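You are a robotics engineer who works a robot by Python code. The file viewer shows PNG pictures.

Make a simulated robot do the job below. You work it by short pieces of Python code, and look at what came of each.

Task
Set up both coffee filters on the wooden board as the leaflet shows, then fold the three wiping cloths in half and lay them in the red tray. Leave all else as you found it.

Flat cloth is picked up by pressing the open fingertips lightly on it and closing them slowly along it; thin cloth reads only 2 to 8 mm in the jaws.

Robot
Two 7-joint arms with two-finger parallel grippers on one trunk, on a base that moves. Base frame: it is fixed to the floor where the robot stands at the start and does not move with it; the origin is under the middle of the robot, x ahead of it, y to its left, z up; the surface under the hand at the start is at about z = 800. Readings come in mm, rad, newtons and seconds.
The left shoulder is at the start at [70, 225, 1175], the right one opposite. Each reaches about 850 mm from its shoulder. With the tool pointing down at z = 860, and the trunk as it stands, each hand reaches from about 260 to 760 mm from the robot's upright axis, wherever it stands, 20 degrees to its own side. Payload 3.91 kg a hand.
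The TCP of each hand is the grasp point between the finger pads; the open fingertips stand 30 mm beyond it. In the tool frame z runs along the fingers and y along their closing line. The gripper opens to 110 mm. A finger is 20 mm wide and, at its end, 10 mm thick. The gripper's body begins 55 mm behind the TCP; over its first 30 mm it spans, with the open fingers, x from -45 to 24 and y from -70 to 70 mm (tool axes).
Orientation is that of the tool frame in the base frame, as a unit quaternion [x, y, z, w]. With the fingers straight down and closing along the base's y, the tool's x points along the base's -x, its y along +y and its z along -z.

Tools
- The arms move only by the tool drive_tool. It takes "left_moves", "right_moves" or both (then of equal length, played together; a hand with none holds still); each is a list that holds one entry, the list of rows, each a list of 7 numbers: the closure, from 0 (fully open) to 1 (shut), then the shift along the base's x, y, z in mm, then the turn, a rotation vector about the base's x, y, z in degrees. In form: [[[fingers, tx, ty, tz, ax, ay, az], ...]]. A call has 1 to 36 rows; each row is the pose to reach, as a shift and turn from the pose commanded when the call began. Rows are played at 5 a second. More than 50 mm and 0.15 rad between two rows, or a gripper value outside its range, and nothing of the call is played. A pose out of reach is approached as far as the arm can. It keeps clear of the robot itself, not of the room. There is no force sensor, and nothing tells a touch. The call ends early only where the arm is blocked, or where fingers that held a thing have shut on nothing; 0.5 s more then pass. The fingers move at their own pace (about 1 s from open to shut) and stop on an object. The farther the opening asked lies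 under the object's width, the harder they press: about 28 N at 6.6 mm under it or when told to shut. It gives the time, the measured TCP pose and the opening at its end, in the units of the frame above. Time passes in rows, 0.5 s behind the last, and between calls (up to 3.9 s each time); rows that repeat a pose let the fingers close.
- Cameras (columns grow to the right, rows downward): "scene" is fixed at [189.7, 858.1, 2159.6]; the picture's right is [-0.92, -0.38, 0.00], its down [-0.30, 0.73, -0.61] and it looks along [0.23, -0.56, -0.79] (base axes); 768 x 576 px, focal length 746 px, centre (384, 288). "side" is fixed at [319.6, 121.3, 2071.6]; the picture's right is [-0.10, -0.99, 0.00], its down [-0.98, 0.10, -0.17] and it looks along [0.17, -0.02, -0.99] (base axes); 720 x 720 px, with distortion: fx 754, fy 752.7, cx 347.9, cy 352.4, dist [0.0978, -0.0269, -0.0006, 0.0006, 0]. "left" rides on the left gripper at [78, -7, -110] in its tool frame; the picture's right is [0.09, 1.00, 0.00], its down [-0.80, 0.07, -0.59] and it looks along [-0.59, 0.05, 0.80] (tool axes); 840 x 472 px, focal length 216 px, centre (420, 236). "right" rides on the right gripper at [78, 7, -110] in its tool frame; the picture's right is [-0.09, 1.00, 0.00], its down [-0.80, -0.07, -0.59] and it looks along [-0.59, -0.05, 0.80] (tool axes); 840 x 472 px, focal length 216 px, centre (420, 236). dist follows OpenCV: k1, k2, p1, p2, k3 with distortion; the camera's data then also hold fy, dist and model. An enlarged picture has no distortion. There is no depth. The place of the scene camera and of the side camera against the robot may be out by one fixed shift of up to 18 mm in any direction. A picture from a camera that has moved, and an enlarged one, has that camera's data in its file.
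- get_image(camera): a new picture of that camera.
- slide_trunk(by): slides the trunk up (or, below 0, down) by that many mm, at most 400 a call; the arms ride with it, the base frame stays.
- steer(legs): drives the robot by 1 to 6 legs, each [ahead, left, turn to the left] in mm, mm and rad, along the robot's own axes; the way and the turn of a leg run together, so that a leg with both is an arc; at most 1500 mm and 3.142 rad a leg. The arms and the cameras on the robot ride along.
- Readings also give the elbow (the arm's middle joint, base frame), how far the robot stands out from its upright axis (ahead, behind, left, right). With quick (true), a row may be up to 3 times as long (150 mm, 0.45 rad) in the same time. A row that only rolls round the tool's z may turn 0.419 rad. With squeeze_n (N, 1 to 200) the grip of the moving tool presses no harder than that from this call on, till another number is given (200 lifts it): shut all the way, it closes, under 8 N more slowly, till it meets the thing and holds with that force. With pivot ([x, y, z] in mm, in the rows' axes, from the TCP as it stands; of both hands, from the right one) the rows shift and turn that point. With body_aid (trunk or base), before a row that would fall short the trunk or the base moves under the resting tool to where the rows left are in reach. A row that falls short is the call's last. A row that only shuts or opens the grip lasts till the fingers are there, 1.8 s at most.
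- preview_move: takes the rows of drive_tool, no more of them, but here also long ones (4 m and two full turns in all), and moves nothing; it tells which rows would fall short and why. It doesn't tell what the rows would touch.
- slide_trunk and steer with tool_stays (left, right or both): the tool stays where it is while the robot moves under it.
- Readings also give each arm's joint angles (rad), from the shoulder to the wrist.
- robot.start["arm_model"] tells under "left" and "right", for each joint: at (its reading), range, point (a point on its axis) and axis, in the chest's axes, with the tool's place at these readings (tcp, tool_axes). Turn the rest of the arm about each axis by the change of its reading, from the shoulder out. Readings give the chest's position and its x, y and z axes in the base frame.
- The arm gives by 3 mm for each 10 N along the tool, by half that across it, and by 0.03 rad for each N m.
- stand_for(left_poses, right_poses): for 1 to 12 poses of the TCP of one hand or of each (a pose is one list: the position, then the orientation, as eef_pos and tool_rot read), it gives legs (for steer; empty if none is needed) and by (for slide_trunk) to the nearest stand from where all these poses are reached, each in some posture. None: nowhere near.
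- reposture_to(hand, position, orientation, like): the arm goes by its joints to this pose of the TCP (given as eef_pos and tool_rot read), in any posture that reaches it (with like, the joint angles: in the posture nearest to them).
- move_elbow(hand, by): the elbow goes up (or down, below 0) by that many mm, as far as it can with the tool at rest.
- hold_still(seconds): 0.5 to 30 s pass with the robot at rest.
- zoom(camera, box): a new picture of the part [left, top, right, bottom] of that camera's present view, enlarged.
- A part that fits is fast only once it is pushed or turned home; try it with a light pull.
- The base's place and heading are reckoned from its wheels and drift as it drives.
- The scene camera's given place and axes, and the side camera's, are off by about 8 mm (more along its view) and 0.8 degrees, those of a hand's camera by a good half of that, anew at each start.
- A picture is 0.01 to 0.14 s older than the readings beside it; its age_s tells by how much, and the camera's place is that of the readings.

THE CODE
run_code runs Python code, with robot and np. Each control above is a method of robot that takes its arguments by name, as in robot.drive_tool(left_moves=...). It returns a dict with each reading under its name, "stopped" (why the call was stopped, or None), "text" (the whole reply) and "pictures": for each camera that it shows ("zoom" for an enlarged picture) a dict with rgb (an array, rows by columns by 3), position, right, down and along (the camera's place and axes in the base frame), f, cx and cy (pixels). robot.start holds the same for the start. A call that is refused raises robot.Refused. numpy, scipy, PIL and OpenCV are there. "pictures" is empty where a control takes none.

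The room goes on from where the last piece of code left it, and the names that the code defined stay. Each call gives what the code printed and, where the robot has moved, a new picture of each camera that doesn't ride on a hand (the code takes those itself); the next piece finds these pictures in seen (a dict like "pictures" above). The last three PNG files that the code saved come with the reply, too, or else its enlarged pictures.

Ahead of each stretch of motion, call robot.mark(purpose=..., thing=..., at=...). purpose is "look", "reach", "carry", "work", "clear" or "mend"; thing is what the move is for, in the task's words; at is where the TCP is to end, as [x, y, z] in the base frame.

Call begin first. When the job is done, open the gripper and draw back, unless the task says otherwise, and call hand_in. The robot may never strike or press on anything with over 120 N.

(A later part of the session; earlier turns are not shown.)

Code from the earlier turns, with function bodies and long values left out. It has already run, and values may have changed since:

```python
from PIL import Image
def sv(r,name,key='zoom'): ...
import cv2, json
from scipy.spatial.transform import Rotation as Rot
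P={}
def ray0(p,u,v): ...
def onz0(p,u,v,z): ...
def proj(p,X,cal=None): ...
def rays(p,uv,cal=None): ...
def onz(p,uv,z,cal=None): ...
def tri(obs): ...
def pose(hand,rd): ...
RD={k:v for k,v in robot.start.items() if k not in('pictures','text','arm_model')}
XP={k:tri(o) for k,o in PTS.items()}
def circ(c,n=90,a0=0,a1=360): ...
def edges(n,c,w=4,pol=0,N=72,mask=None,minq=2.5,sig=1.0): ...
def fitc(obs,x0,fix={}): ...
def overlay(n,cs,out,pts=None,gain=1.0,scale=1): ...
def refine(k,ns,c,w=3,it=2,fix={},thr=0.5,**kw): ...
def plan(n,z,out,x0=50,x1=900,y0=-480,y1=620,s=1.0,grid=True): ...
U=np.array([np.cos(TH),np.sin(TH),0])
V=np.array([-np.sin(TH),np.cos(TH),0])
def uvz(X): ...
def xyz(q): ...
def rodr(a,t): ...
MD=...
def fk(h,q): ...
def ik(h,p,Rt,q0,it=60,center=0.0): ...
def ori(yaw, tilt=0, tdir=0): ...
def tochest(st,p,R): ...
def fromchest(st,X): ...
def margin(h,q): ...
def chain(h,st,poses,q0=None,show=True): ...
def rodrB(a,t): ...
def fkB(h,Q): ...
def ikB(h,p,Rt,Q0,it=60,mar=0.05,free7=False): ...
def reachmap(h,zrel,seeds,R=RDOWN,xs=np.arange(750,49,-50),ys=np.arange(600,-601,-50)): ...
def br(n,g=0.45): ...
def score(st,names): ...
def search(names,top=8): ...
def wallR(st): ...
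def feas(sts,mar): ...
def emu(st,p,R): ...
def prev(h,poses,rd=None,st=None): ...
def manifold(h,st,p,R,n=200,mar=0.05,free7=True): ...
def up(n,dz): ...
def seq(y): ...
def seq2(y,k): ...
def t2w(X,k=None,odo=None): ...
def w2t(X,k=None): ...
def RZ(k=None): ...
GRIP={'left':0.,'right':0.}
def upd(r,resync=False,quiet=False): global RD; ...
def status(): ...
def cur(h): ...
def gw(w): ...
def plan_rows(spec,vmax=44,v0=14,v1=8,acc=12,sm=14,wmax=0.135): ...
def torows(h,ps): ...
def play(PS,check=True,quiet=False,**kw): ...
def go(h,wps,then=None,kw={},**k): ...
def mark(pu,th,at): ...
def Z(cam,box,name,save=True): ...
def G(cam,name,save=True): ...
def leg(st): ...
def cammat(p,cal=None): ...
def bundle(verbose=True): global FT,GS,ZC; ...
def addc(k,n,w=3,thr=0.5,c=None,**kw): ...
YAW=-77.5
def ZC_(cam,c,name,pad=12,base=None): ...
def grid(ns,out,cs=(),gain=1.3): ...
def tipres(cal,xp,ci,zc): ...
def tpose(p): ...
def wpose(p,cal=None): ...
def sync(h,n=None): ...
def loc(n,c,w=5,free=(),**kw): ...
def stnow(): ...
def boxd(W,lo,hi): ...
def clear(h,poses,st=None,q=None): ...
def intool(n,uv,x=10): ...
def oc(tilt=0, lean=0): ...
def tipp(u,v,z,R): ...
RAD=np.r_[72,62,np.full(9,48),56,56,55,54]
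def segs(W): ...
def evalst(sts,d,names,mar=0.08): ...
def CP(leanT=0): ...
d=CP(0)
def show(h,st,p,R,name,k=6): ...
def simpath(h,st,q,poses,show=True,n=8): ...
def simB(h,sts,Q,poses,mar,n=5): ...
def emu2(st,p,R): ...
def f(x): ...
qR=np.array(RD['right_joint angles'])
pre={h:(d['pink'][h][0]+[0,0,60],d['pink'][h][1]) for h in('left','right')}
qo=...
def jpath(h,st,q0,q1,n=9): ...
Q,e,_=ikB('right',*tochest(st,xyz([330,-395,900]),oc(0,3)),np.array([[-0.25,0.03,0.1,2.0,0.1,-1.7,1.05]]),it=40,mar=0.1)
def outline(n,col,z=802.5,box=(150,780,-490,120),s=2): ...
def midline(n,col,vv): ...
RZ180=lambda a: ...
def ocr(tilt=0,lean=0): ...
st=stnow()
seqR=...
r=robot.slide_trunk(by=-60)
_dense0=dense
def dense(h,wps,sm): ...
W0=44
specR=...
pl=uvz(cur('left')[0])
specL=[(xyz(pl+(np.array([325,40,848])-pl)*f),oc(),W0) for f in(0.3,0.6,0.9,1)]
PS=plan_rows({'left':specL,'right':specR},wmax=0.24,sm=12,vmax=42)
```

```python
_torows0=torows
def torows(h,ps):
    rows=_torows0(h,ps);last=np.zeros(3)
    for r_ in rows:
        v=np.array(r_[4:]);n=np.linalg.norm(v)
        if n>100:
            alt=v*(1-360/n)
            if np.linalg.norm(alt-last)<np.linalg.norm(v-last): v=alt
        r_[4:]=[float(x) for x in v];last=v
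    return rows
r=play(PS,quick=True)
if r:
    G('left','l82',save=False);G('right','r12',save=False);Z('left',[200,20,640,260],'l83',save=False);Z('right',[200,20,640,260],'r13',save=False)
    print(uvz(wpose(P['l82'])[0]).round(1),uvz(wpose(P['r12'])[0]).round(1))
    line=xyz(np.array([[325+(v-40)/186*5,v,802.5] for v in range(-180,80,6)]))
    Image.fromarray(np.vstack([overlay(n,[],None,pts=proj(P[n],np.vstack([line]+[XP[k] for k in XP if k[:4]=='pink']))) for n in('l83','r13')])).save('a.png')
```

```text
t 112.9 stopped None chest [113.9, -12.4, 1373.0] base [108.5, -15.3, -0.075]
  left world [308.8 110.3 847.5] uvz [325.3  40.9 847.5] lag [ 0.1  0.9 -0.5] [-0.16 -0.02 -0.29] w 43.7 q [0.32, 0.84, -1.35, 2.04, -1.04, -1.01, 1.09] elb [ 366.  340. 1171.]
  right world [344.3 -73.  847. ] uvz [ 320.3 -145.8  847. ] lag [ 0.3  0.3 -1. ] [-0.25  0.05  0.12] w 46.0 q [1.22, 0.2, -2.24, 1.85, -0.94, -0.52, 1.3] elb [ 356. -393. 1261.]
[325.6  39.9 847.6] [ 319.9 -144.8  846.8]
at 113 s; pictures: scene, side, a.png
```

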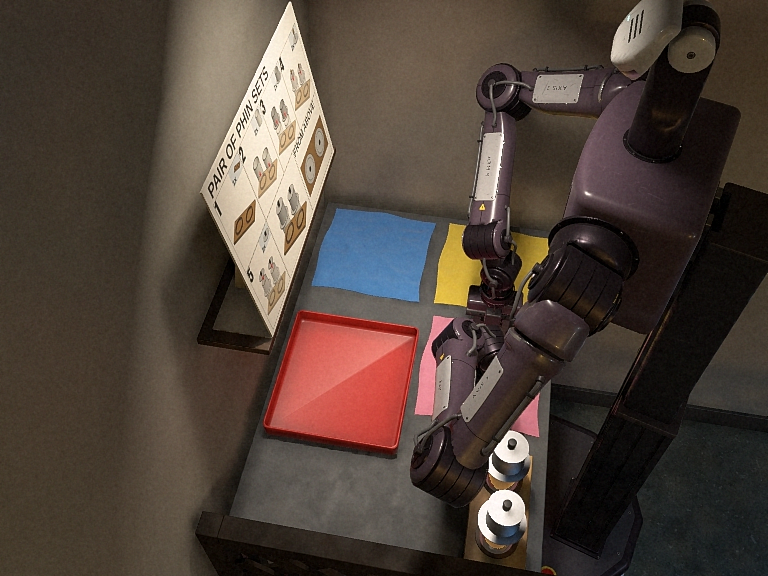

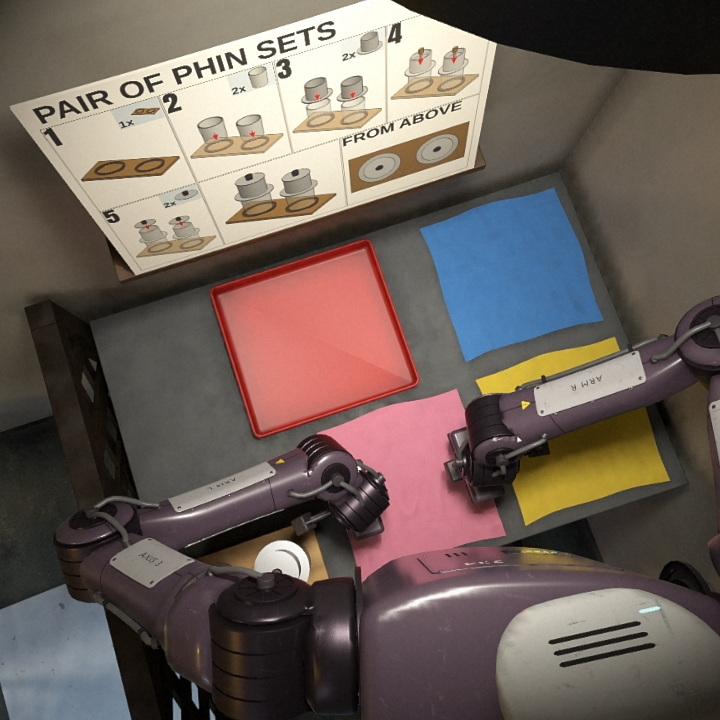

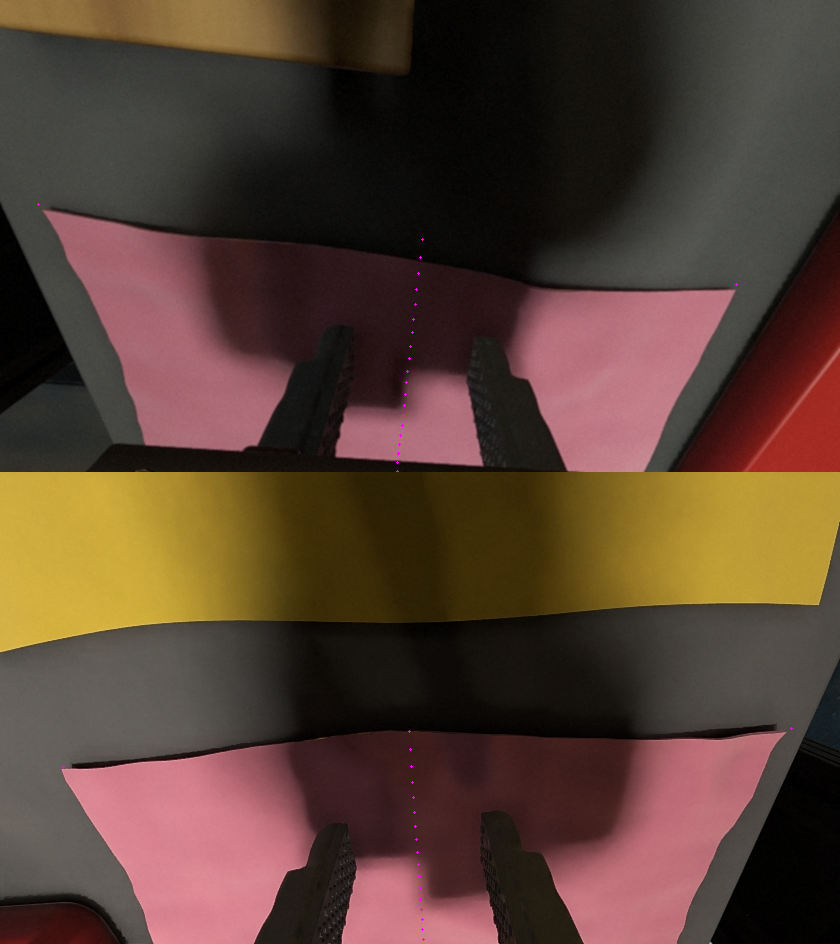

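```python
st=stnow();e_=Rot.from_euler('z',-st[2],degrees=True).apply(t2w(RD['right_elbow'])-[st[0],st[1],0]);print('stands out',RD['stands out'],'elbow in robot axes',e_.round(0))
qR=np.array(RD['right_joint angles']);qL=np.array(RD['left_joint angles'])
SEP=186
def both(u,vl,z,tilt,lean=0,right=ocr,sep=None,du=0):
    sep=SEP if sep is None else sep
    Rl=oc(tilt,lean);Rr=right(tilt,lean);return (tipp(u,vl,z,Rl),Rl),(tipp(u+du,vl-sep,z,Rr),Rr)
path=[(325,40,800,0),(335,48,835,0),(385,80,900,4),(470,108,945,12),(600,115,950,24),(715,115,925,30),(600,115,812,32),(540,115,900,20)]
Rk=MD['right']['rg'].copy()
for lim in(-2.565,-2.27):
    MD['right']['rg'][2,0]=lim;print('q3 limit',lim)
    _=simpath('right',st,qR.copy(),[(str(p[0]),both(*p)[1]) for p in path])
MD['right']['rg'][:]=Rk
print('left');_=simpath('left',st,qL.copy(),[(str(p[0]),both(*p)[0]) for p in path])
def prev2(pairs):
    a={h+'_moves':[torows(h,[(p[i][0],p[i][1],GRIP[h]) for p in pairs])] for i,h in enumerate(('left','right'))};return robot.preview_move(**a)['text']
print(prev2([both(*p) for p in path]))
```

```text
stands out [420.0, 260.0, 510.0, 340.0] elbow in robot axes [ 346. -269. 1261.]
q3 limit -2.565
325      err 0 shelf 257 wall 21 mar 0.31 [ 1.19  0.19 -2.25  1.78 -0.89 -0.5   1.25] elb [ 354. -389. 1253.] j5 [ 359. -157. 1086.]
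335      err 0 shelf 245 wall 24 mar 0.32 [ 1.26  0.18 -2.19  1.85 -0.99 -0.47  1.33] elb [ 362. -390. 1271.] j5 [ 368. -146. 1122.]
385      err 0 shelf 208 wall 26 mar 0.32 [ 1.37  0.11 -2.04  1.88 -1.14 -0.4   1.45] elb [ 381. -370. 1306.] j5 [ 394. -110. 1190.]
470      err 0 shelf 165 wall 47 mar 0.29 [ 1.47  0.02 -1.95  1.75 -1.18 -0.37  1.42] elb [ 394. -346. 1336.] j5 [ 436.  -82. 1234.]
600      err 0 shelf 93 wall 71 mar 0.31 [ 1.49 -0.07 -1.99  1.43 -0.99 -0.41  1.18] elb [ 400. -320. 1342.] j5 [ 508.  -82. 1225.]
715      err 0 shelf 21 wall 99 mar 0.14 [ 1.39 -0.26 -2.09  0.88 -0.78 -0.27  0.91] elb [ 399. -262. 1312.] j5 [ 582.  -83. 1186.]
600      err 0 shelf 37 wall 128 mar 0.16 [ 1.2  -0.17 -2.26  1.14 -0.58 -0.58  1.01] elb [ 381. -286. 1256.] j5 [ 480.  -93. 1070.]
540      err 0 shelf 130 wall 88 mar 0.25 [ 1.37 -0.04 -2.02  1.5  -0.99 -0.49  1.21] elb [ 393. -326. 1307.] j5 [ 473.  -83. 1180.]
q3 limit -2.27
325      err 0 shelf 257 wall 21 mar 0.03 [ 1.18  0.2  -2.24  1.78 -0.9  -0.51  1.24] elb [ 352. -391. 1250.] j5 [ 360. -158. 1085.]
335      err 0 shelf 245 wall 22 mar 0.04 [ 1.25  0.19 -2.18  1.85 -1.   -0.48  1.32] elb [ 359. -392. 1268.] j5 [ 368. -147. 1122.]
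385      err 0 shelf 207 wall 24 mar 0.11 [ 1.36  0.11 -2.03  1.88 -1.16 -0.41  1.44] elb [ 379. -372. 1303.] j5 [ 394. -110. 1190.]
470      err 0 shelf 164 wall 45 mar 0.25 [ 1.46  0.02 -1.94  1.75 -1.19 -0.38  1.41] elb [ 393. -347. 1333.] j5 [ 437.  -82. 1234.]
600      err 0 shelf 93 wall 69 mar 0.29 [ 1.48 -0.07 -1.98  1.42 -1.   -0.42  1.17] elb [ 399. -321. 1339.] j5 [ 508.  -83. 1225.]
715      err 0 shelf 20 wall 98 mar 0.15 [ 1.38 -0.26 -2.07  0.88 -0.78 -0.28  0.9 ] elb [ 399. -264. 1311.] j5 [ 583.  -84. 1186.]
600      err 0 shelf 37 wall 125 mar 0.03 [ 1.19 -0.16 -2.24  1.14 -0.58 -0.6   0.98] elb [ 380. -289. 1253.] j5 [ 480.  -94. 1070.]
540      err 0 shelf 128 wall 85 mar 0.06 [ 1.35 -0.03 -2.    1.49 -1.01 -0.51  1.19] elb [ 391. -329. 1301.] j5 [ 474.  -85. 1180.]
left
325      err 0 shelf 241 wall 472 mar 0.44 [ 0.32  0.83 -1.39  1.98 -0.94 -0.99  1.01] elb [ 366.  337. 1169.] j5 [ 378.   73. 1061.]
335      err 0 shelf 230 wall 473 mar 0.32 [ 0.34  0.87 -1.31  2.09 -1.15 -0.98  1.17] elb [ 371.  345. 1179.] j5 [ 392.   72. 1097.]
385      err 0 shelf 181 wall 484 mar 0.10 [ 0.43  1.02 -1.19  2.27 -1.36 -0.87  1.33] elb [ 384.  372. 1222.] j5 [ 422.   94. 1171.]
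470      err 0 shelf 140 wall 515 mar 0.10 [ 0.53  1.19 -1.07  2.31 -1.34 -0.78  1.23] elb [ 386.  397. 1268.] j5 [ 461.  126. 1223.]
600      err 0 shelf 74 wall 541 mar 0.15 [ 0.59  1.18 -1.02  2.08 -1.07 -0.81  0.86] elb [ 392.  396. 1273.] j5 [ 527.  151. 1215.]
715      err 0 shelf 9 wall 547 mar 0.43 [ 0.66  1.04 -1.05  1.71 -0.8  -0.77  0.49] elb [ 414.  366. 1248.] j5 [ 599.  161. 1174.]
600      err 0 shelf 31 wall 547 mar 0.73 [ 0.44  1.05 -1.38  1.77 -0.08 -0.87  0.21] elb [ 380.  376. 1224.] j5 [ 468.  171. 1046.]
540      err 0 shelf 119 wall 547 mar 0.41 [ 0.45  1.19 -1.1   2.1  -0.91 -0.87  0.79] elb [ 377.  401. 1263.] j5 [ 487.  155. 1166.]
every row is in reach
at 113 s; pictures: scene, side
```

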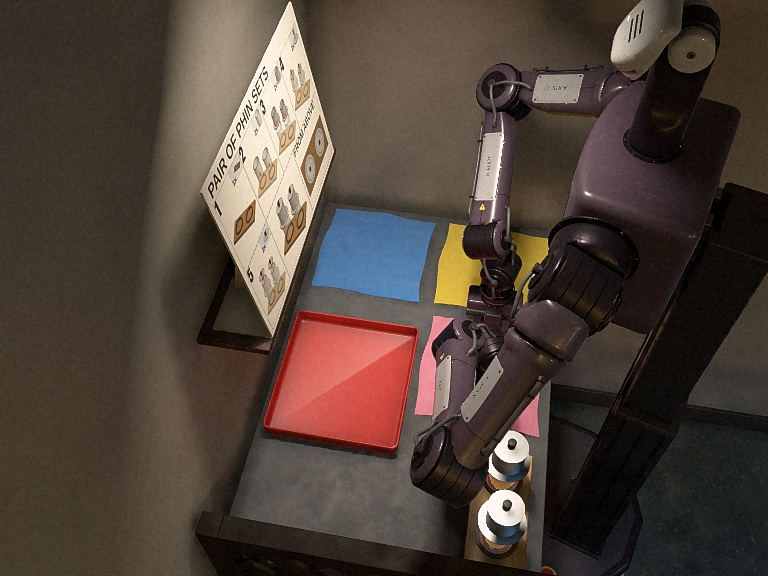

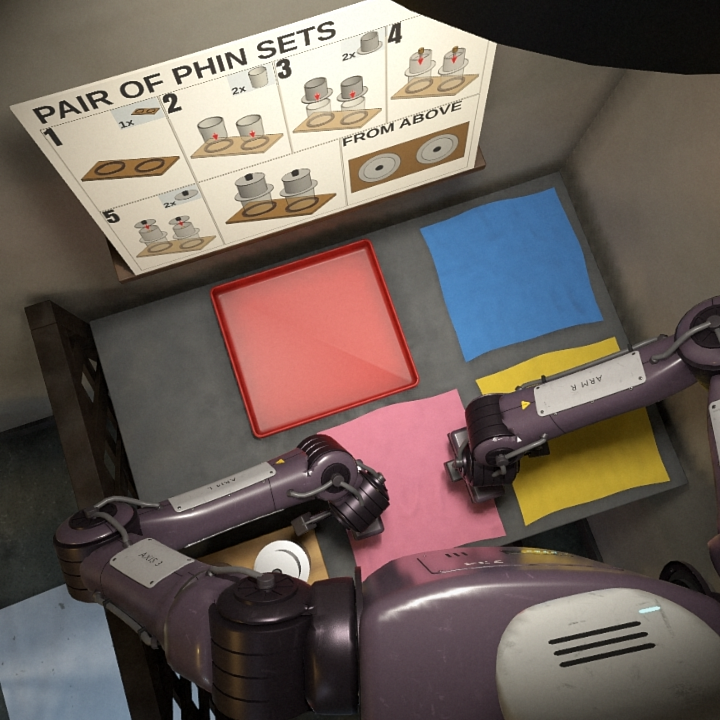

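```python
sync('left','l82');sync('right','r12')
def go2(wl,wr,kw={},**k):
    PS=plan_rows({'left':wl,'right':wr},**k);print(len(PS['left']),'rows');return play(PS,**kw)
def tips():
    out=[]
    for h in('left','right'):
        p=G(h,'_'+h,save=False);t,R=wpose(p);out.append(uvz(t+30*R.apply([0,0,1])));print(' ',h,'tip',out[-1].round(1),'cmd',uvz(cur(h)[0]+30*cur(h)[1].apply([0,0,1])).round(1),'w',RD[h+'_gripper_width'])
    return out
mark('reach','pink cloth',xyz([325,40,829]))
r=go2([(tipp(325,40,799.3,oc()),oc(),W0)],[(tipp(320,-146,799.3,ocr()),ocr(),W0)],v0=7,v1=3,acc=4)
_=tips()
Z('left',[300,110,540,260],'l84',save=False);Z('right',[300,110,540,260],'r14',save=False);grid(['l84','r14'],'a.png')
```

```text
sync left [ 0.6  0.1 -0.4] [-0.13 -0.05 -0.33]
sync right [-0.3  1.1 -1.2] [-0.27  0.11  0.1 ]
4 rows
t 114.3 stopped None chest [113.1, -12.4, 1372.5] base [108.5, -15.2, -0.075]
  left world [307.9 110.6 831.4] uvz [324.5  41.4 831.4] lag [-0.8  1.2  2.1] [-0.16 -0.02  0.13] w 43.7 q [0.32, 0.84, -1.39, 2.0, -0.94, -1.0, 1.02] elb [ 365.  340. 1169.]
  right world [344.5 -73.8 831.5] uvz [ 320.3 -146.6  831.5] lag [ 0.5 -0.5  2.2] [ 0.16  0.02 -0.04] w 43.7 q [1.16, 0.23, -2.2, 1.8, -0.92, -0.55, 1.22] elb [ 344. -399. 1243.]
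  left tip [324.6  40.5 801.5] cmd [325.   40.  799.3] w 43.7
  right tip [ 319.9 -145.8  801.2] cmd [ 320.  -146.   799.3] w 43.7
at 114 s; pictures: scene, side, a.png
```

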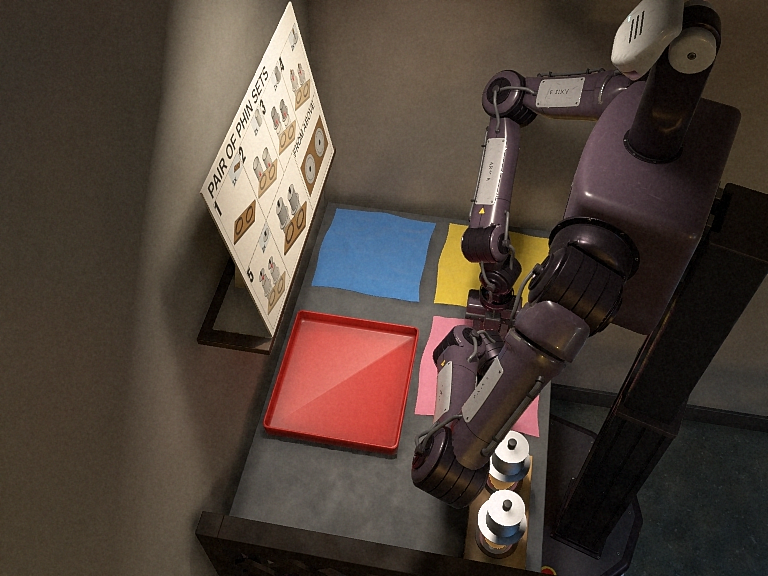

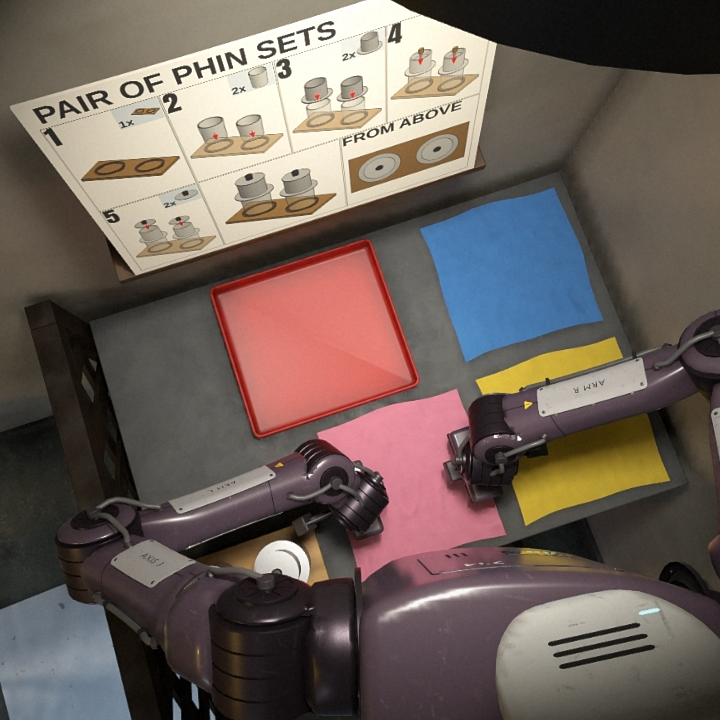

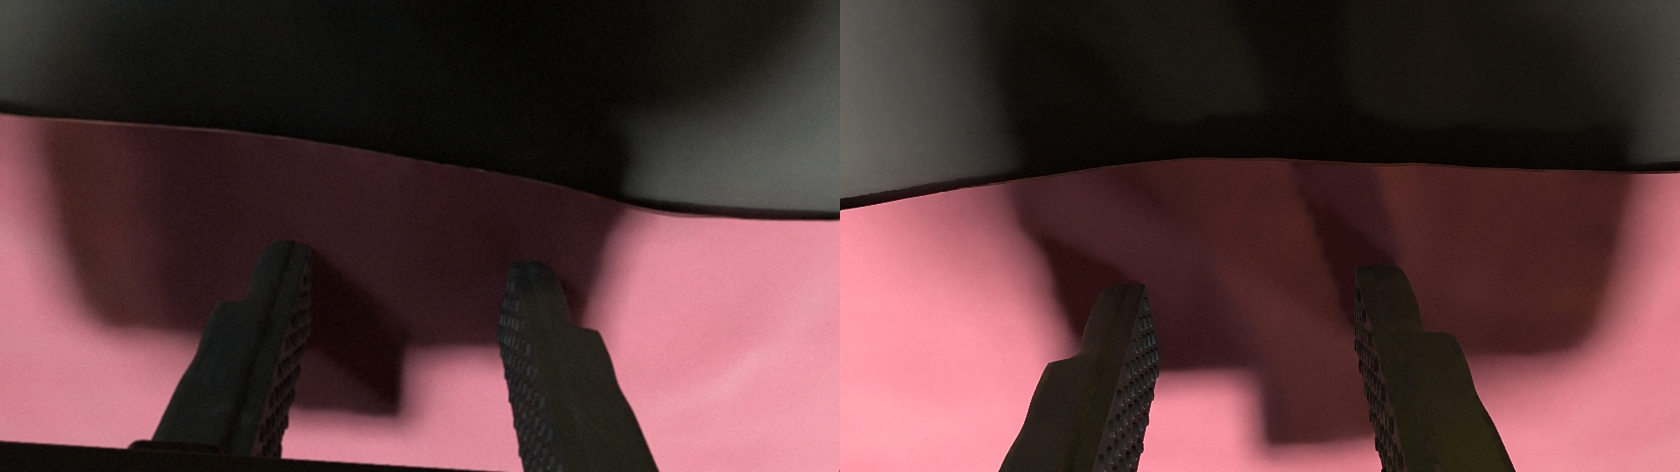

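```python
r=robot.move_elbow(hand='right',by=65);upd(r);_=tips()
def closeslow(sq=25):
    PS={}
    for h in('left','right'):
        p,R=cur(h);ws=[W0-7,W0-14,W0-21,W0-28,8,0,0] 
        PS[h]=[(p+[0,0,0.03*(i%2)],R,gw(w)) for i,w in enumerate(ws)]
    return play(PS,squeeze_n=sq)
mark('work','pink cloth',cur('left')[0])
r=closeslow();_=tips()
Z('left',[220,60,620,260],'l85',save=False);Z('right',[220,60,620,260],'r15',save=False);grid(['l85','r15'],'a.png',gain=1.5)
```

```text
t 115.3 stopped None chest [113.1, -11.7, 1372.7] base [108.5, -15.3, -0.077]
  left world [307.9 110.7 831.4] uvz [324.5  41.5 831.4] lag [-0.8  1.3  2.1] [-0.16 -0.02  0.13] w 43.7 q [0.32, 0.84, -1.39, 2.0, -0.94, -1.0, 1.02] elb [ 365.  340. 1169.]
  right world [344.2 -73.7 831.4] uvz [ 320.1 -146.4  831.4] lag [ 0.2 -0.4  2.1] [-0.    0.   -0.04] w 43.4 q [1.4, -0.04, -2.52, 1.83, -0.68, -0.38, 1.48] elb [ 392. -334. 1305.]
  left tip [324.6  40.5 801.4] cmd [325.   40.  799.3] w 43.7
  right tip [ 319.7 -145.6  801.2] cmd [ 320.  -146.   799.3] w 43.4
t 119.0 stopped None chest [113.2, -12.2, 1372.7] base [108.5, -15.3, -0.075]
  left world [308.2 110.  831.4] uvz [324.7  40.7 831.4] lag [-0.5  0.6  2.1] [-0.09  0.07  0.13] w 2.3 q [0.32, 0.83, -1.38, 2.0, -0.95, -1.0, 1.02] elb [ 365.  339. 1169.]
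  right world [344.5 -73.3 831.5] uvz [ 320.5 -146.1  831.5] lag [ 0.5 -0.   2.2] [ 0.16  0.02 -0.04] w 2.3 q [1.4, -0.04, -2.51, 1.83, -0.68, -0.38, 1.48] elb [ 392. -334. 1305.]
  left tip [324.7  39.8 801.3] cmd [325.   40.  799.3] w 2.3
  right tip [ 320.  -145.1  801.4] cmd [ 320.  -146.   799.3] w 2.3
at 119 s; pictures: scene, side, a.png
```

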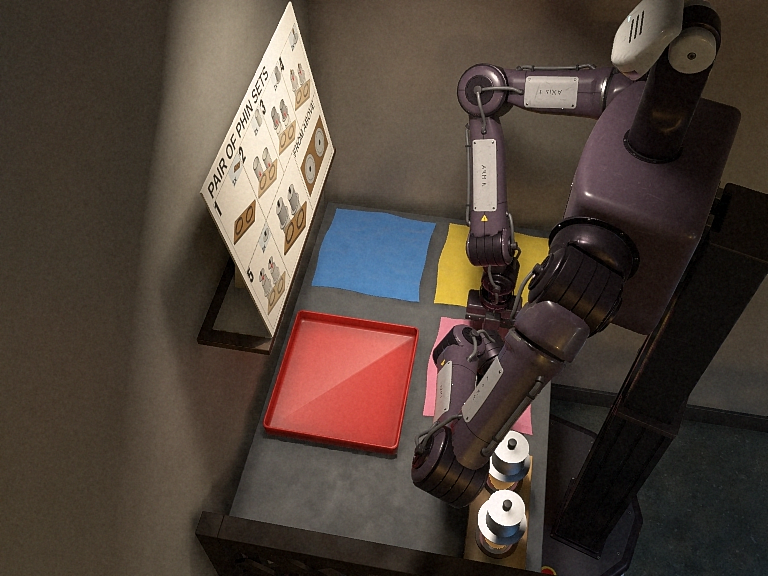

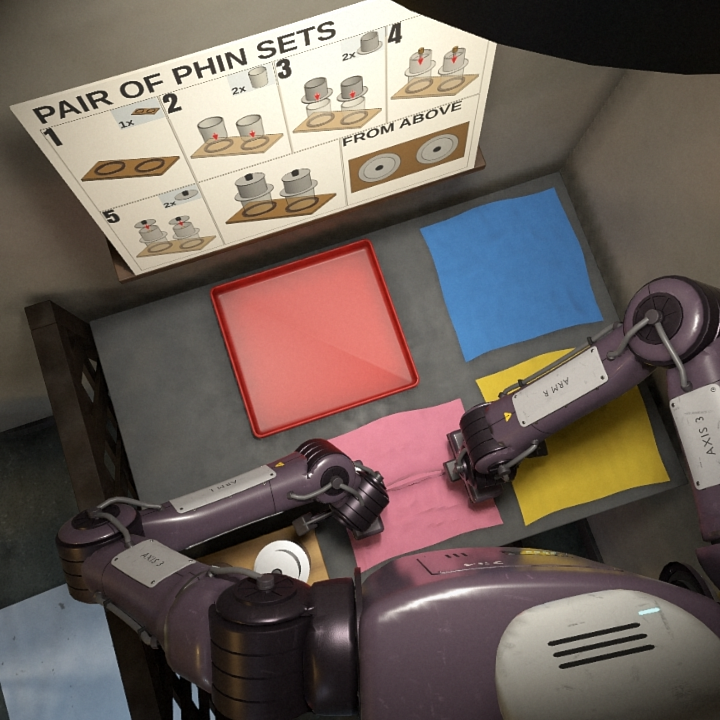

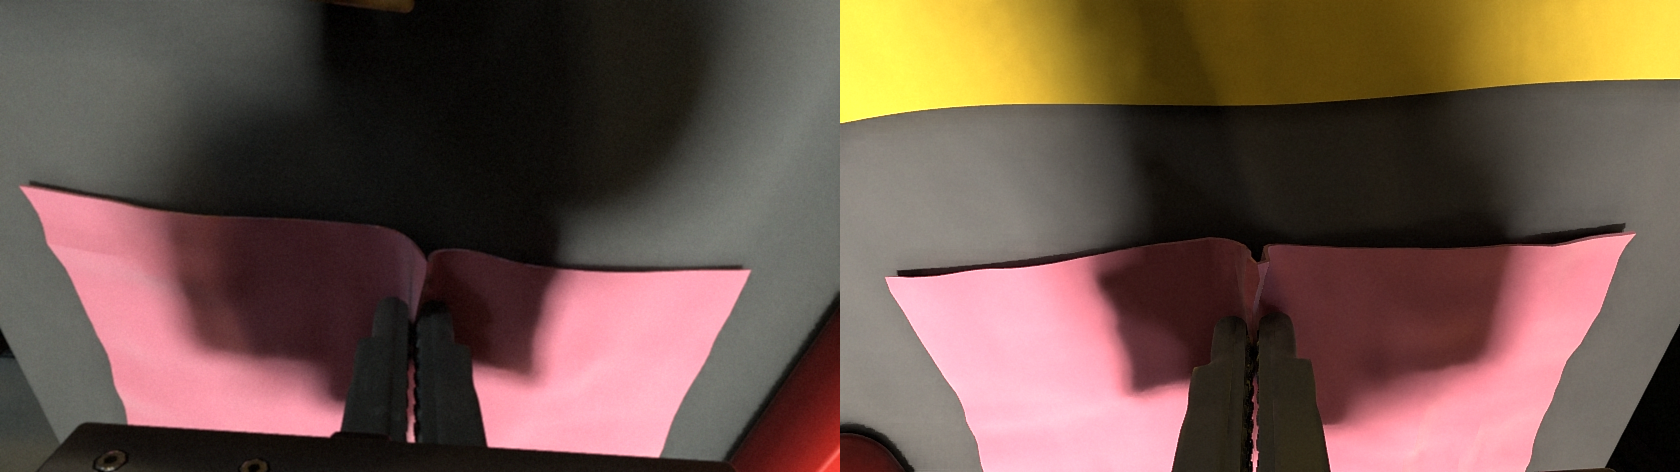

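```python
print(uvz(onz('l85',[(20,186),(750,270)],803)).round(0),uvz(onz('r15',[(46,277),(795,234)],803)).round(0))
DU=-5
path=[(332,46,850,0),(375,72,922,3),(440,105,956,10),(560,116,956,22),(640,116,945,29)]
B=[both(*p,du=DU*(1-i/5)) for i,p in enumerate(path)]
PS=plan_rows({'left':[b[0] for b in B],'right':[b[1] for b in B]},vmax=34,v0=10,acc=8,sm=16)
_=clear('left',PS['left'][-7::2]);_=clear('right',PS['right'][1::3])
mark('carry','pink cloth',B[-1][0][0])
r=play(PS)
G('left','l86',save=False);G('right','r16',save=False);Z('scene',[240,270,480,470],'c32',save=False);Z('side',[190,220,450,480],'s19',save=False);grid(['l86','r16','c32','s19'],'a.png')
```

```text
[[210.  75. 803.]
 [430.  70. 803.]] [[ 428. -177.  803.]
 [ 210. -171.  803.]]
[522. 113. 984.] err 0 shelf 112 wall 549 elb [ 386.  402. 1278.] j5 [ 487.  139. 1228.] [ 0.57  1.21 -1.04  2.24 -1.23 -0.81  1.08]
[573. 116. 980.] err 0 shelf 85 wall 552 elb [ 387.  400. 1276.] j5 [ 514.  151. 1217.] [ 0.57  1.21 -1.03  2.13 -1.07 -0.83  0.89]
[608. 116. 974.] err 0 shelf 68 wall 552 elb [ 390.  396. 1272.] j5 [ 531.  157. 1205.] [ 0.58  1.18 -1.04  2.04 -0.96 -0.84  0.75]
[625. 116. 971.] err 0 shelf 59 wall 552 elb [ 392.  393. 1269.] j5 [ 540.  159. 1198.] [ 0.59  1.17 -1.04  1.99 -0.89 -0.85  0.69]
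[ 324. -143.  855.] err 0 shelf 209 wall 75 elb [ 393. -336. 1323.] j5 [ 350. -144. 1115.] [ 1.45 -0.03 -2.47  1.88 -0.72 -0.35  1.51]
[ 357. -122.  930.] err 0 shelf 205 wall 75 elb [ 398. -336. 1379.] j5 [ 366. -121. 1193.] [ 1.63 -0.03 -2.3   2.   -0.86 -0.26  1.62]
[426. -85. 981.] err 0 shelf 196 wall 97 elb [ 399. -314. 1414.] j5 [ 397.  -84. 1243.] [ 1.74 -0.1  -2.17  1.91 -0.94 -0.19  1.65]
[520. -73. 984.] err 0 shelf 149 wall 116 elb [ 401. -295. 1412.] j5 [ 449.  -73. 1238.] [ 1.74 -0.16 -2.2   1.68 -0.89 -0.23  1.53]
[591. -70. 977.] err 0 shelf 103 wall 132 elb [ 404. -279. 1398.] j5 [ 493.  -73. 1221.] [ 1.7  -0.22 -2.26  1.47 -0.8  -0.25  1.41]
[624. -70. 971.] err 0 shelf 83 wall 141 elb [ 405. -270. 1387.] j5 [ 513.  -74. 1210.] [ 1.66 -0.25 -2.3   1.35 -0.75 -0.25  1.36]
t 122.9 stopped None chest [115.8, -10.8, 1373.1] base [108.6, -15.3, -0.075]
  left world [585.6 249.9 970.9] uvz [625.8 117.3 970.9] lag [ 0.1  1.3 -0.3] [0.03 0.08 0.13] w 2.3 q [0.93, 1.21, -1.44, 2.02, -0.85, -0.81, 0.81] elb [ 414.  391. 1301.]
  right world [625.8  66.5 971.8] uvz [625.3 -70.5 971.8] lag [ 1.  -0.3  0.6] [0.18 0.1  0.17] w 2.3 q [1.56, -0.14, -2.13, 1.36, -0.84, -0.38, 1.21] elb [ 404. -301. 1359.]
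at 125 s; pictures: scene, side, a.png
```

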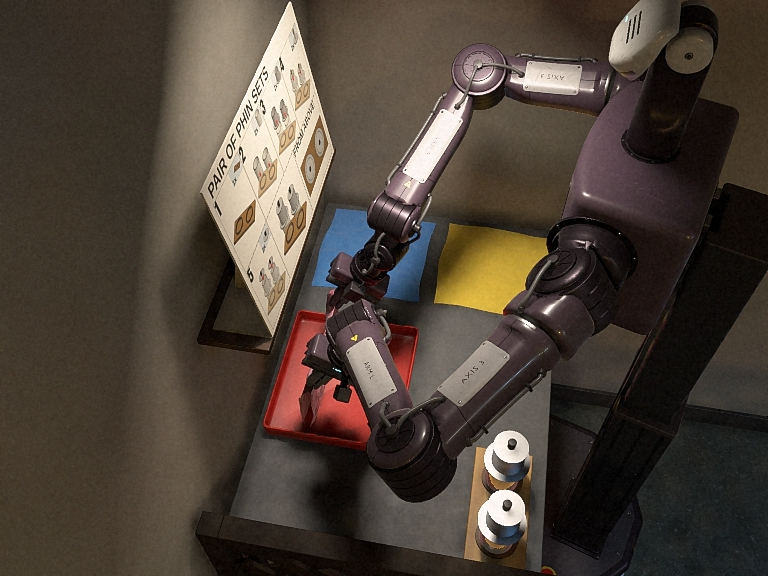

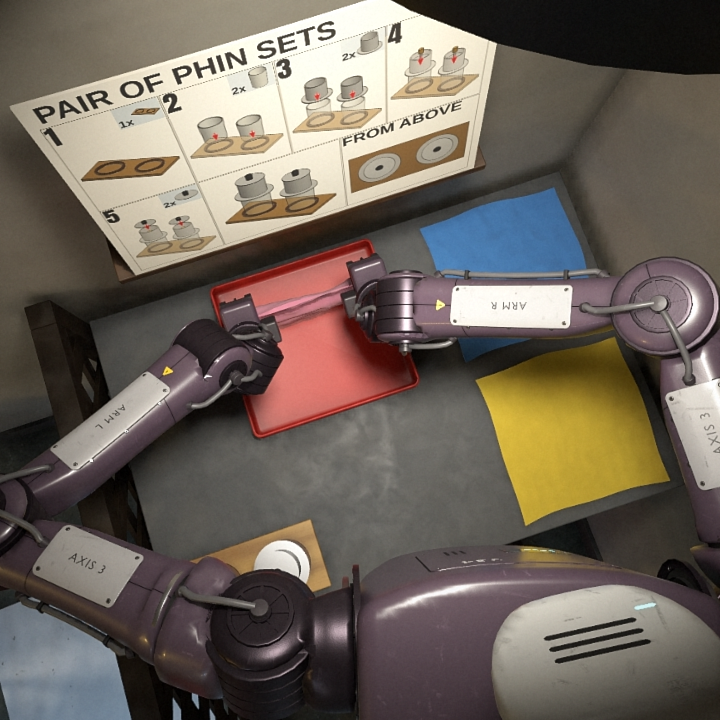

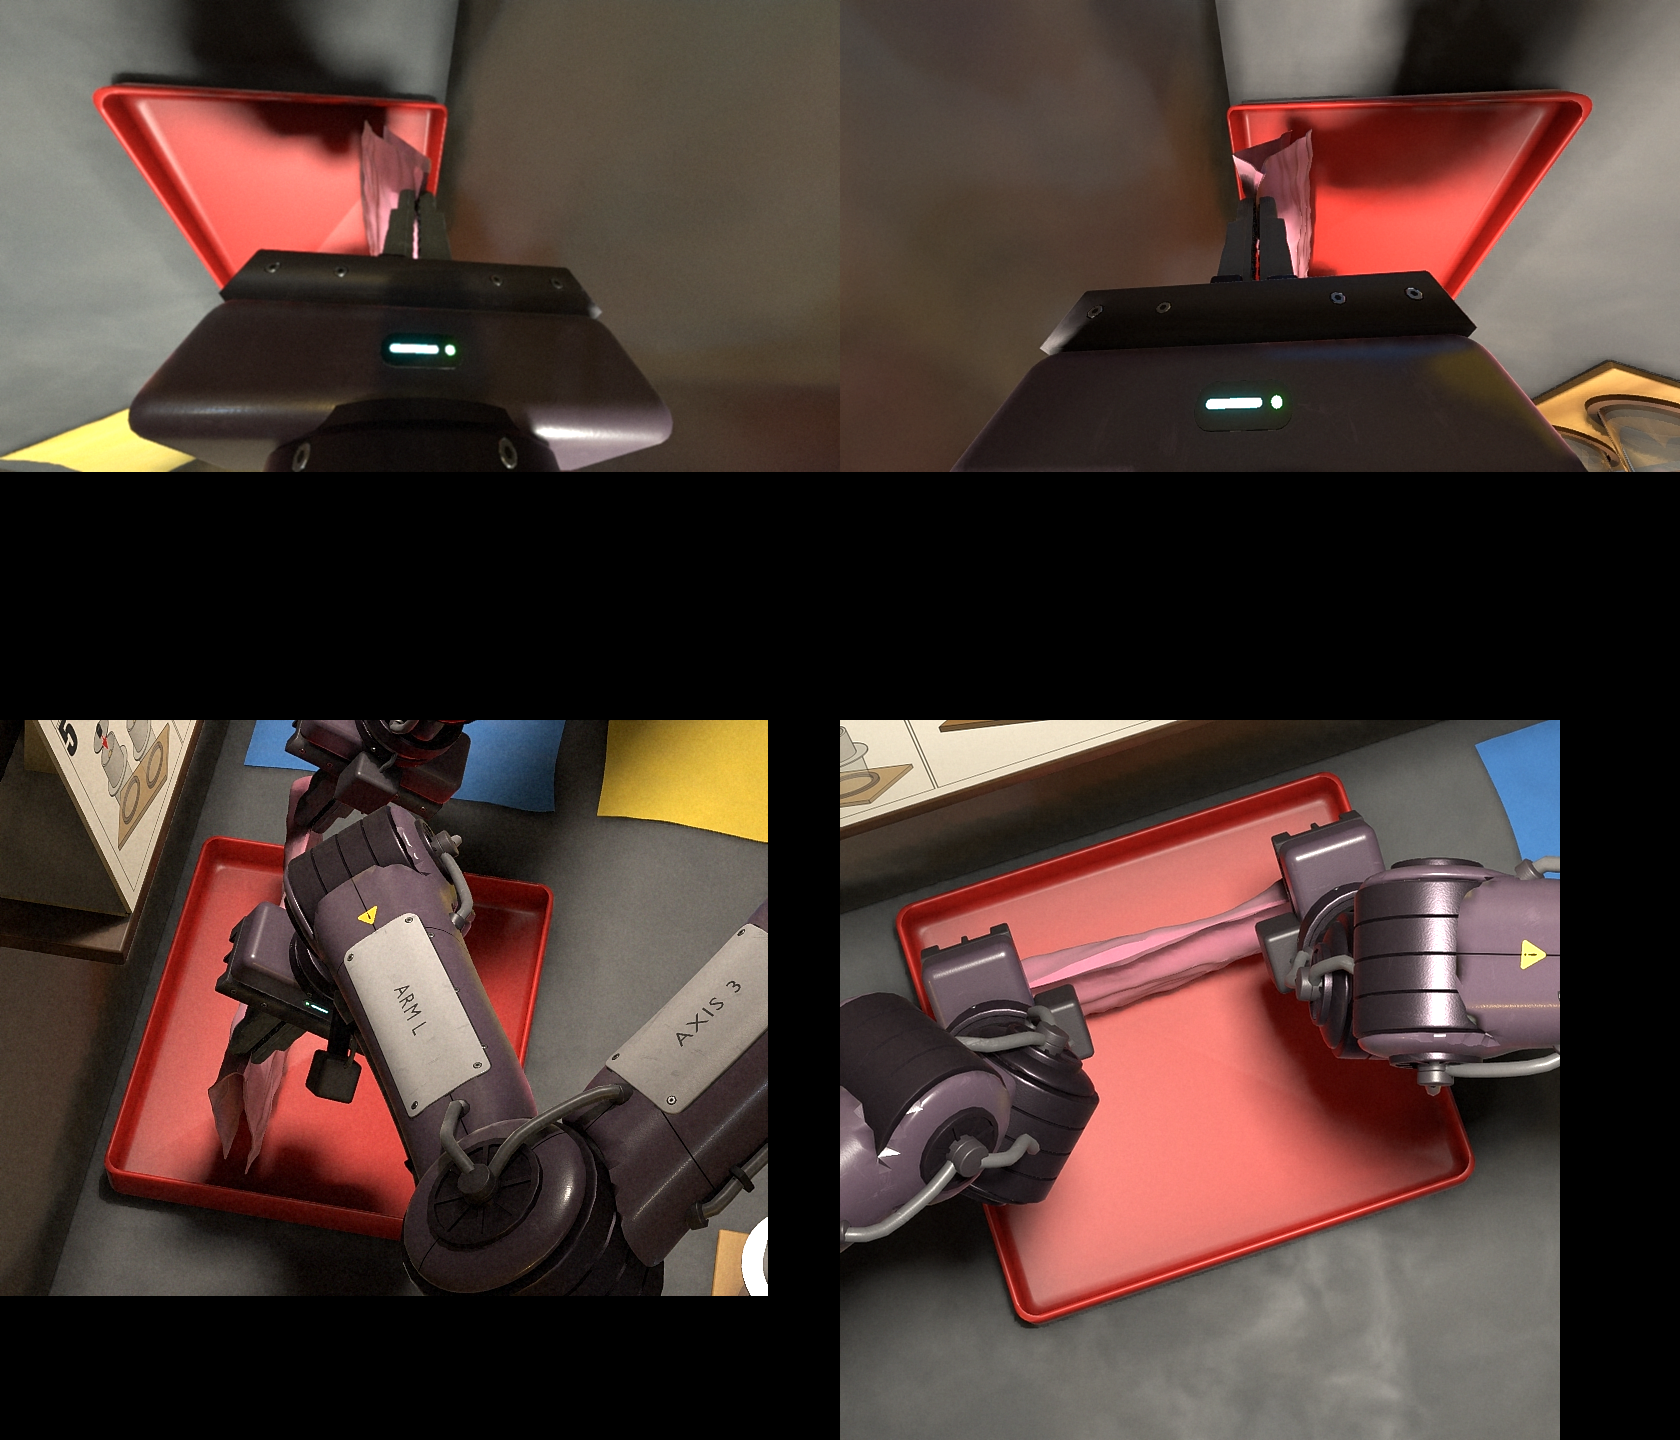

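```python
Z('left',[330,100,460,200],'l87',save=False);Z('right',[370,105,500,205],'r17',save=False);Z('scene',[280,370,360,440],'c33',save=False)
grid(['l87','r17','c33'],'a.png',gain=1.6)
```

```text
at 125 s; pictures: a.png
```

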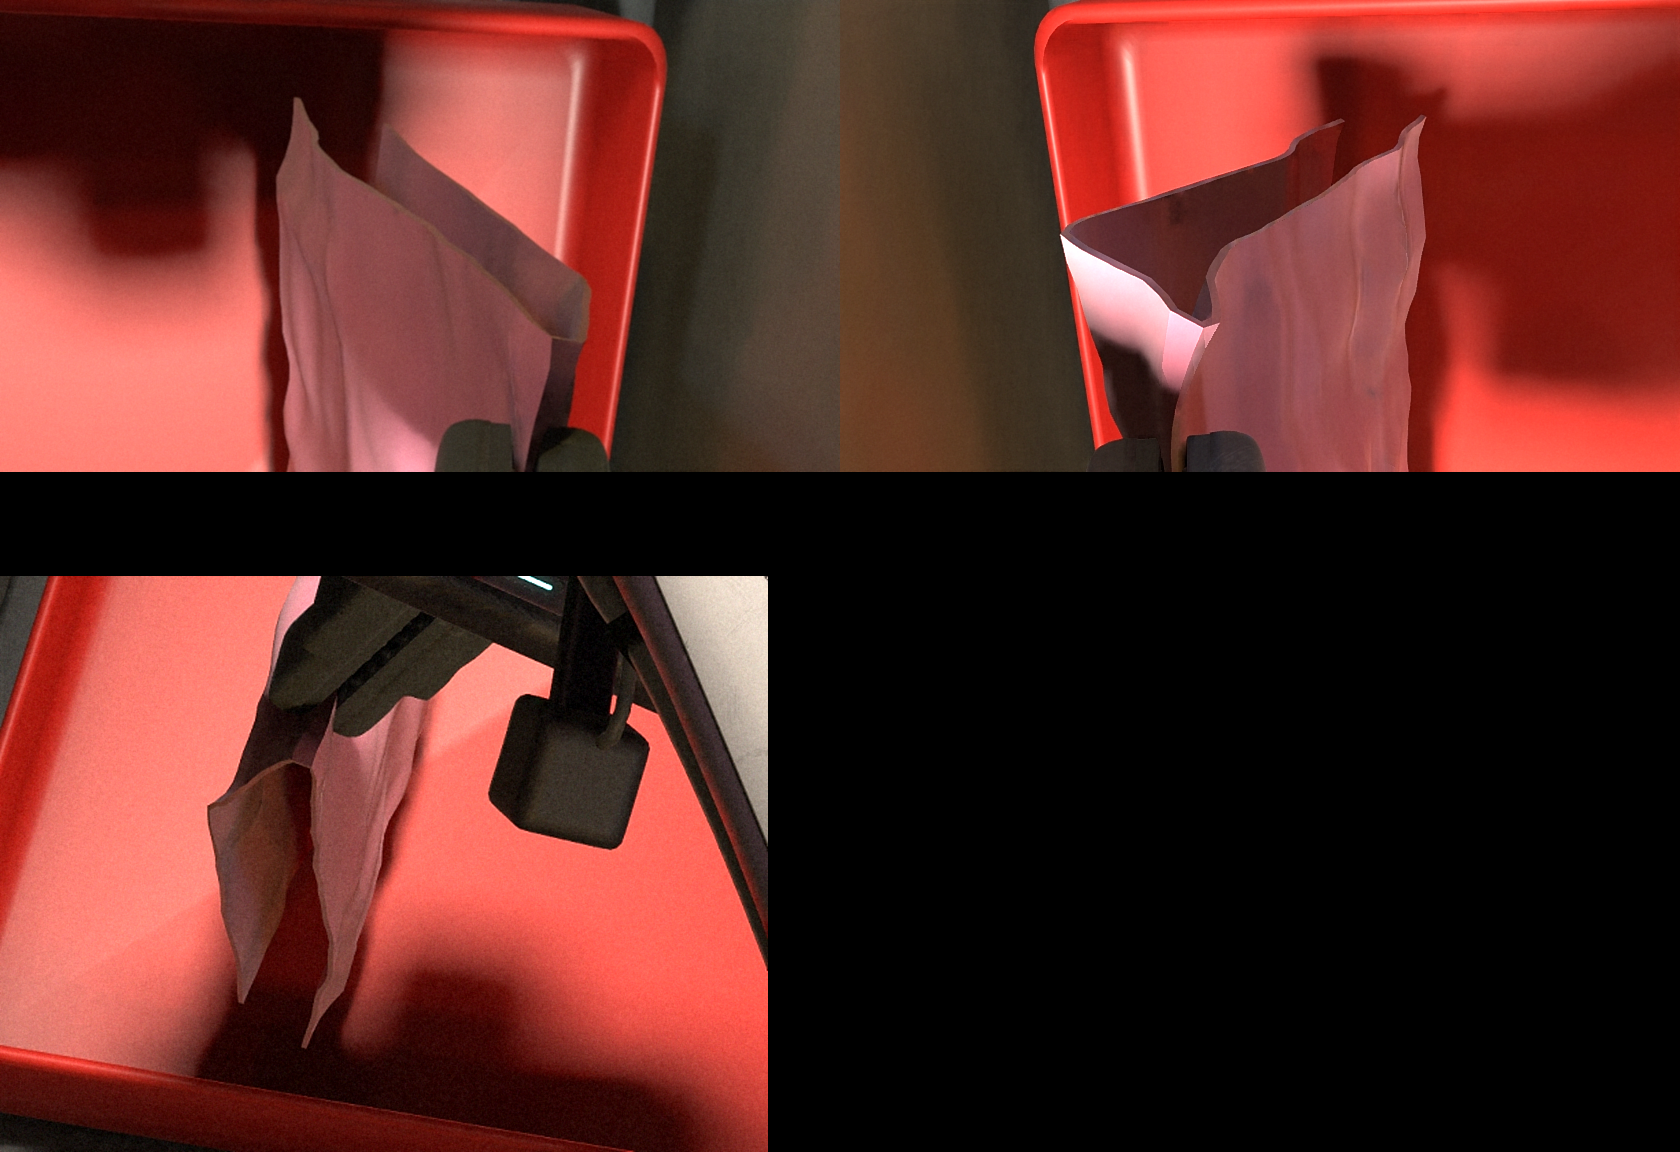

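```python
for o in ([('l87',(296,97)),('c33',(305,471))],[('l87',(385,124)),('c33',(242,427))],[('l87',(588,283)),('c33',(208,229))]):
    X=tri(o);print(uvz(X).round(1),[(proj(P[n],X)[0]-uv).round(1).tolist() for n,uv in o])
for z in(825,835): print(z,uvz(onz('r17',[(583,117),(501,121)],z)).round(0).tolist(),uvz(onz('l87',[(296,97),(385,124)],z)).round(0).tolist())
print('tray rim',uvz(onz('l86',[(95,88),(446,103)],830)).round(0),uvz(onz('r16',[(389,104),(752,94)],830)).round(0))
print('floor corner',uvz(tri([('l87',(577,62)),('s1',(84,211))])).round(1),uvz(tri([('r17',(286,45)),('s1',(487,78))])).round(1))
_=tips()
```

```text
[644.9 150.  827.1] [[-4.7, -2.3], [-3.4, -2.7]]
[659.9 147.5 840.3] [[-4.9, -3.7], [-3.3, -4.0]]
[662.1 140.  922.6] [[-3.8, -8.5], [-0.9, -6.4]]
825 [[645.0, -96.0, 825.0], [663.0, -95.0, 825.0]] [[647.0, 149.0, 825.0], [667.0, 144.0, 825.0]]
835 [[641.0, -99.0, 835.0], [659.0, -98.0, 835.0]] [[643.0, 151.0, 835.0], [663.0, 146.0, 835.0]]
tray rim [[474. 166. 830.]
 [736. 169. 830.]] [[ 736. -122.  830.]
 [ 473. -119.  830.]]
floor corner [723.9 155.5 813.7] [ 724.7 -110.1  814.8]
  left tip [640.1 116.5 945. ] cmd [640. 116. 945.] w 2.3
  right tip [640.  -69.7 945.3] cmd [639. -70. 945.] w 2.3
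at 125 s; pictures: none, as the robot has not moved
```

```python
VT=113
def pathPS(path,right=ocr,w=None,**k):
    B=[both(*p[:5],right=right) for p in path];ws=[p[5] if len(p)>5 else None for p in path]
    return plan_rows({'left':[b[0]+(x,) for b,x in zip(B,ws)],'right':[b[1]+(x,) for b,x in zip(B,ws)]},**k)
path=[(690,VT,938,34,0),(704,VT,926,35,0),(676,VT,908,35,0),(630,VT,858,35,0),(598,VT,816,35,0)]
PS=pathPS(path,vmax=18,v0=10,v1=6,acc=6,sm=5)
_=clear('left',PS['left'][2:9]);_=clear('right',PS['right'][3:7]+PS['right'][-1:])
mark('carry','pink cloth',PS['left'][-1][0])
```

```text
[665. 114. 964.] err 0 shelf 40 wall 550 elb [ 424.  382. 1293.] j5 [ 561.  156. 1185.] [ 0.93  1.16 -1.46  1.9  -0.7  -0.81  0.67]
[680. 113. 957.] err 0 shelf 36 wall 549 elb [ 427.  378. 1289.] j5 [ 568.  157. 1174.] [ 0.93  1.13 -1.47  1.84 -0.63 -0.8   0.61]
[680. 113. 946.] err 0 shelf 43 wall 549 elb [ 428.  376. 1285.] j5 [ 565.  159. 1161.] [ 0.91  1.12 -1.5   1.82 -0.57 -0.81  0.58]
[666. 113. 937.] err 0 shelf 60 wall 549 elb [ 424.  379. 1283.] j5 [ 552.  160. 1151.] [ 0.89  1.13 -1.52  1.85 -0.51 -0.83  0.56]
[652. 113. 926.] err 0 shelf 78 wall 549 elb [ 421.  380. 1281.] j5 [ 539.  162. 1138.] [ 0.87  1.13 -1.55  1.86 -0.45 -0.85  0.54]
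[641. 113. 913.] err 0 shelf 96 wall 549 elb [ 419.  380. 1277.] j5 [ 526.  163. 1124.] [ 0.84  1.13 -1.59  1.86 -0.38 -0.87  0.5 ]
[629. 113. 900.] err 0 shelf 114 wall 549 elb [ 418.  379. 1272.] j5 [ 514.  165. 1110.] [ 0.82  1.12 -1.62  1.86 -0.3  -0.88  0.47]
[680. -73. 957.] err 0 shelf 49 wall 133 elb [ 405. -278. 1337.] j5 [ 552.  -85. 1185.] [ 1.48 -0.21 -2.2   1.12 -0.71 -0.37  1.09]
[680. -73. 946.] err 0 shelf 53 wall 136 elb [ 405. -275. 1330.] j5 [ 551.  -86. 1173.] [ 1.46 -0.22 -2.22  1.09 -0.69 -0.38  1.08]
[666. -73. 937.] err 0 shelf 67 wall 132 elb [ 404. -279. 1327.] j5 [ 539.  -87. 1164.] [ 1.45 -0.21 -2.23  1.14 -0.68 -0.42  1.1 ]
[652. -73. 926.] err 0 shelf 80 wall 130 elb [ 403. -281. 1321.] j5 [ 529.  -87. 1153.] [ 1.43 -0.2  -2.24  1.17 -0.67 -0.45  1.12]
[581. -73. 841.] err 0 shelf 174 wall 134 elb [ 390. -277. 1271.] j5 [ 469.  -91. 1069.] [ 1.26 -0.21 -2.38  1.2  -0.54 -0.61  1.14]
at 125 s; pictures: none, as the robot has not moved
```

```python
r=play(PS);_=tips()
Z('left',[300,70,620,260],'l88',save=False);Z('right',[220,80,540,270],'r18',save=False);Z('scene',[250,295,430,460],'c34',save=False);Z('side',[190,220,450,480],'s20',save=False);grid(['l88','r18','c34','s20'],'a.png',gain=1.3)
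```

```text
t 128.0 stopped None chest [114.9, -11.4, 1372.4] base [108.5, -15.3, -0.075]
  left world [541.8 236.9 840.5] uvz [580.2 114.  840.5] lag [-0.8  0.9 -0.1] [-0.13  0.05  0.44] w 2.3 q [0.72, 1.05, -1.77, 1.8, 0.04, -0.92, 0.32] elb [ 411.  369. 1246.]
  right world [583.8  54.1 841.2] uvz [581.7 -73.5 841.2] lag [ 1.  -0.3  0.6] [ 0.1  -0.18  0.08] w 2.3 q [1.16, -0.08, -2.19, 1.22, -0.52, -0.72, 0.89] elb [ 374. -309. 1244.]
  left tip [597.7 113.4 816.4] cmd [598. 113. 816.] w 2.3
  right tip [598.6 -72.6 816.4] cmd [598. -73. 816.] w 2.3
at 128 s; pictures: scene, side, a.png
```

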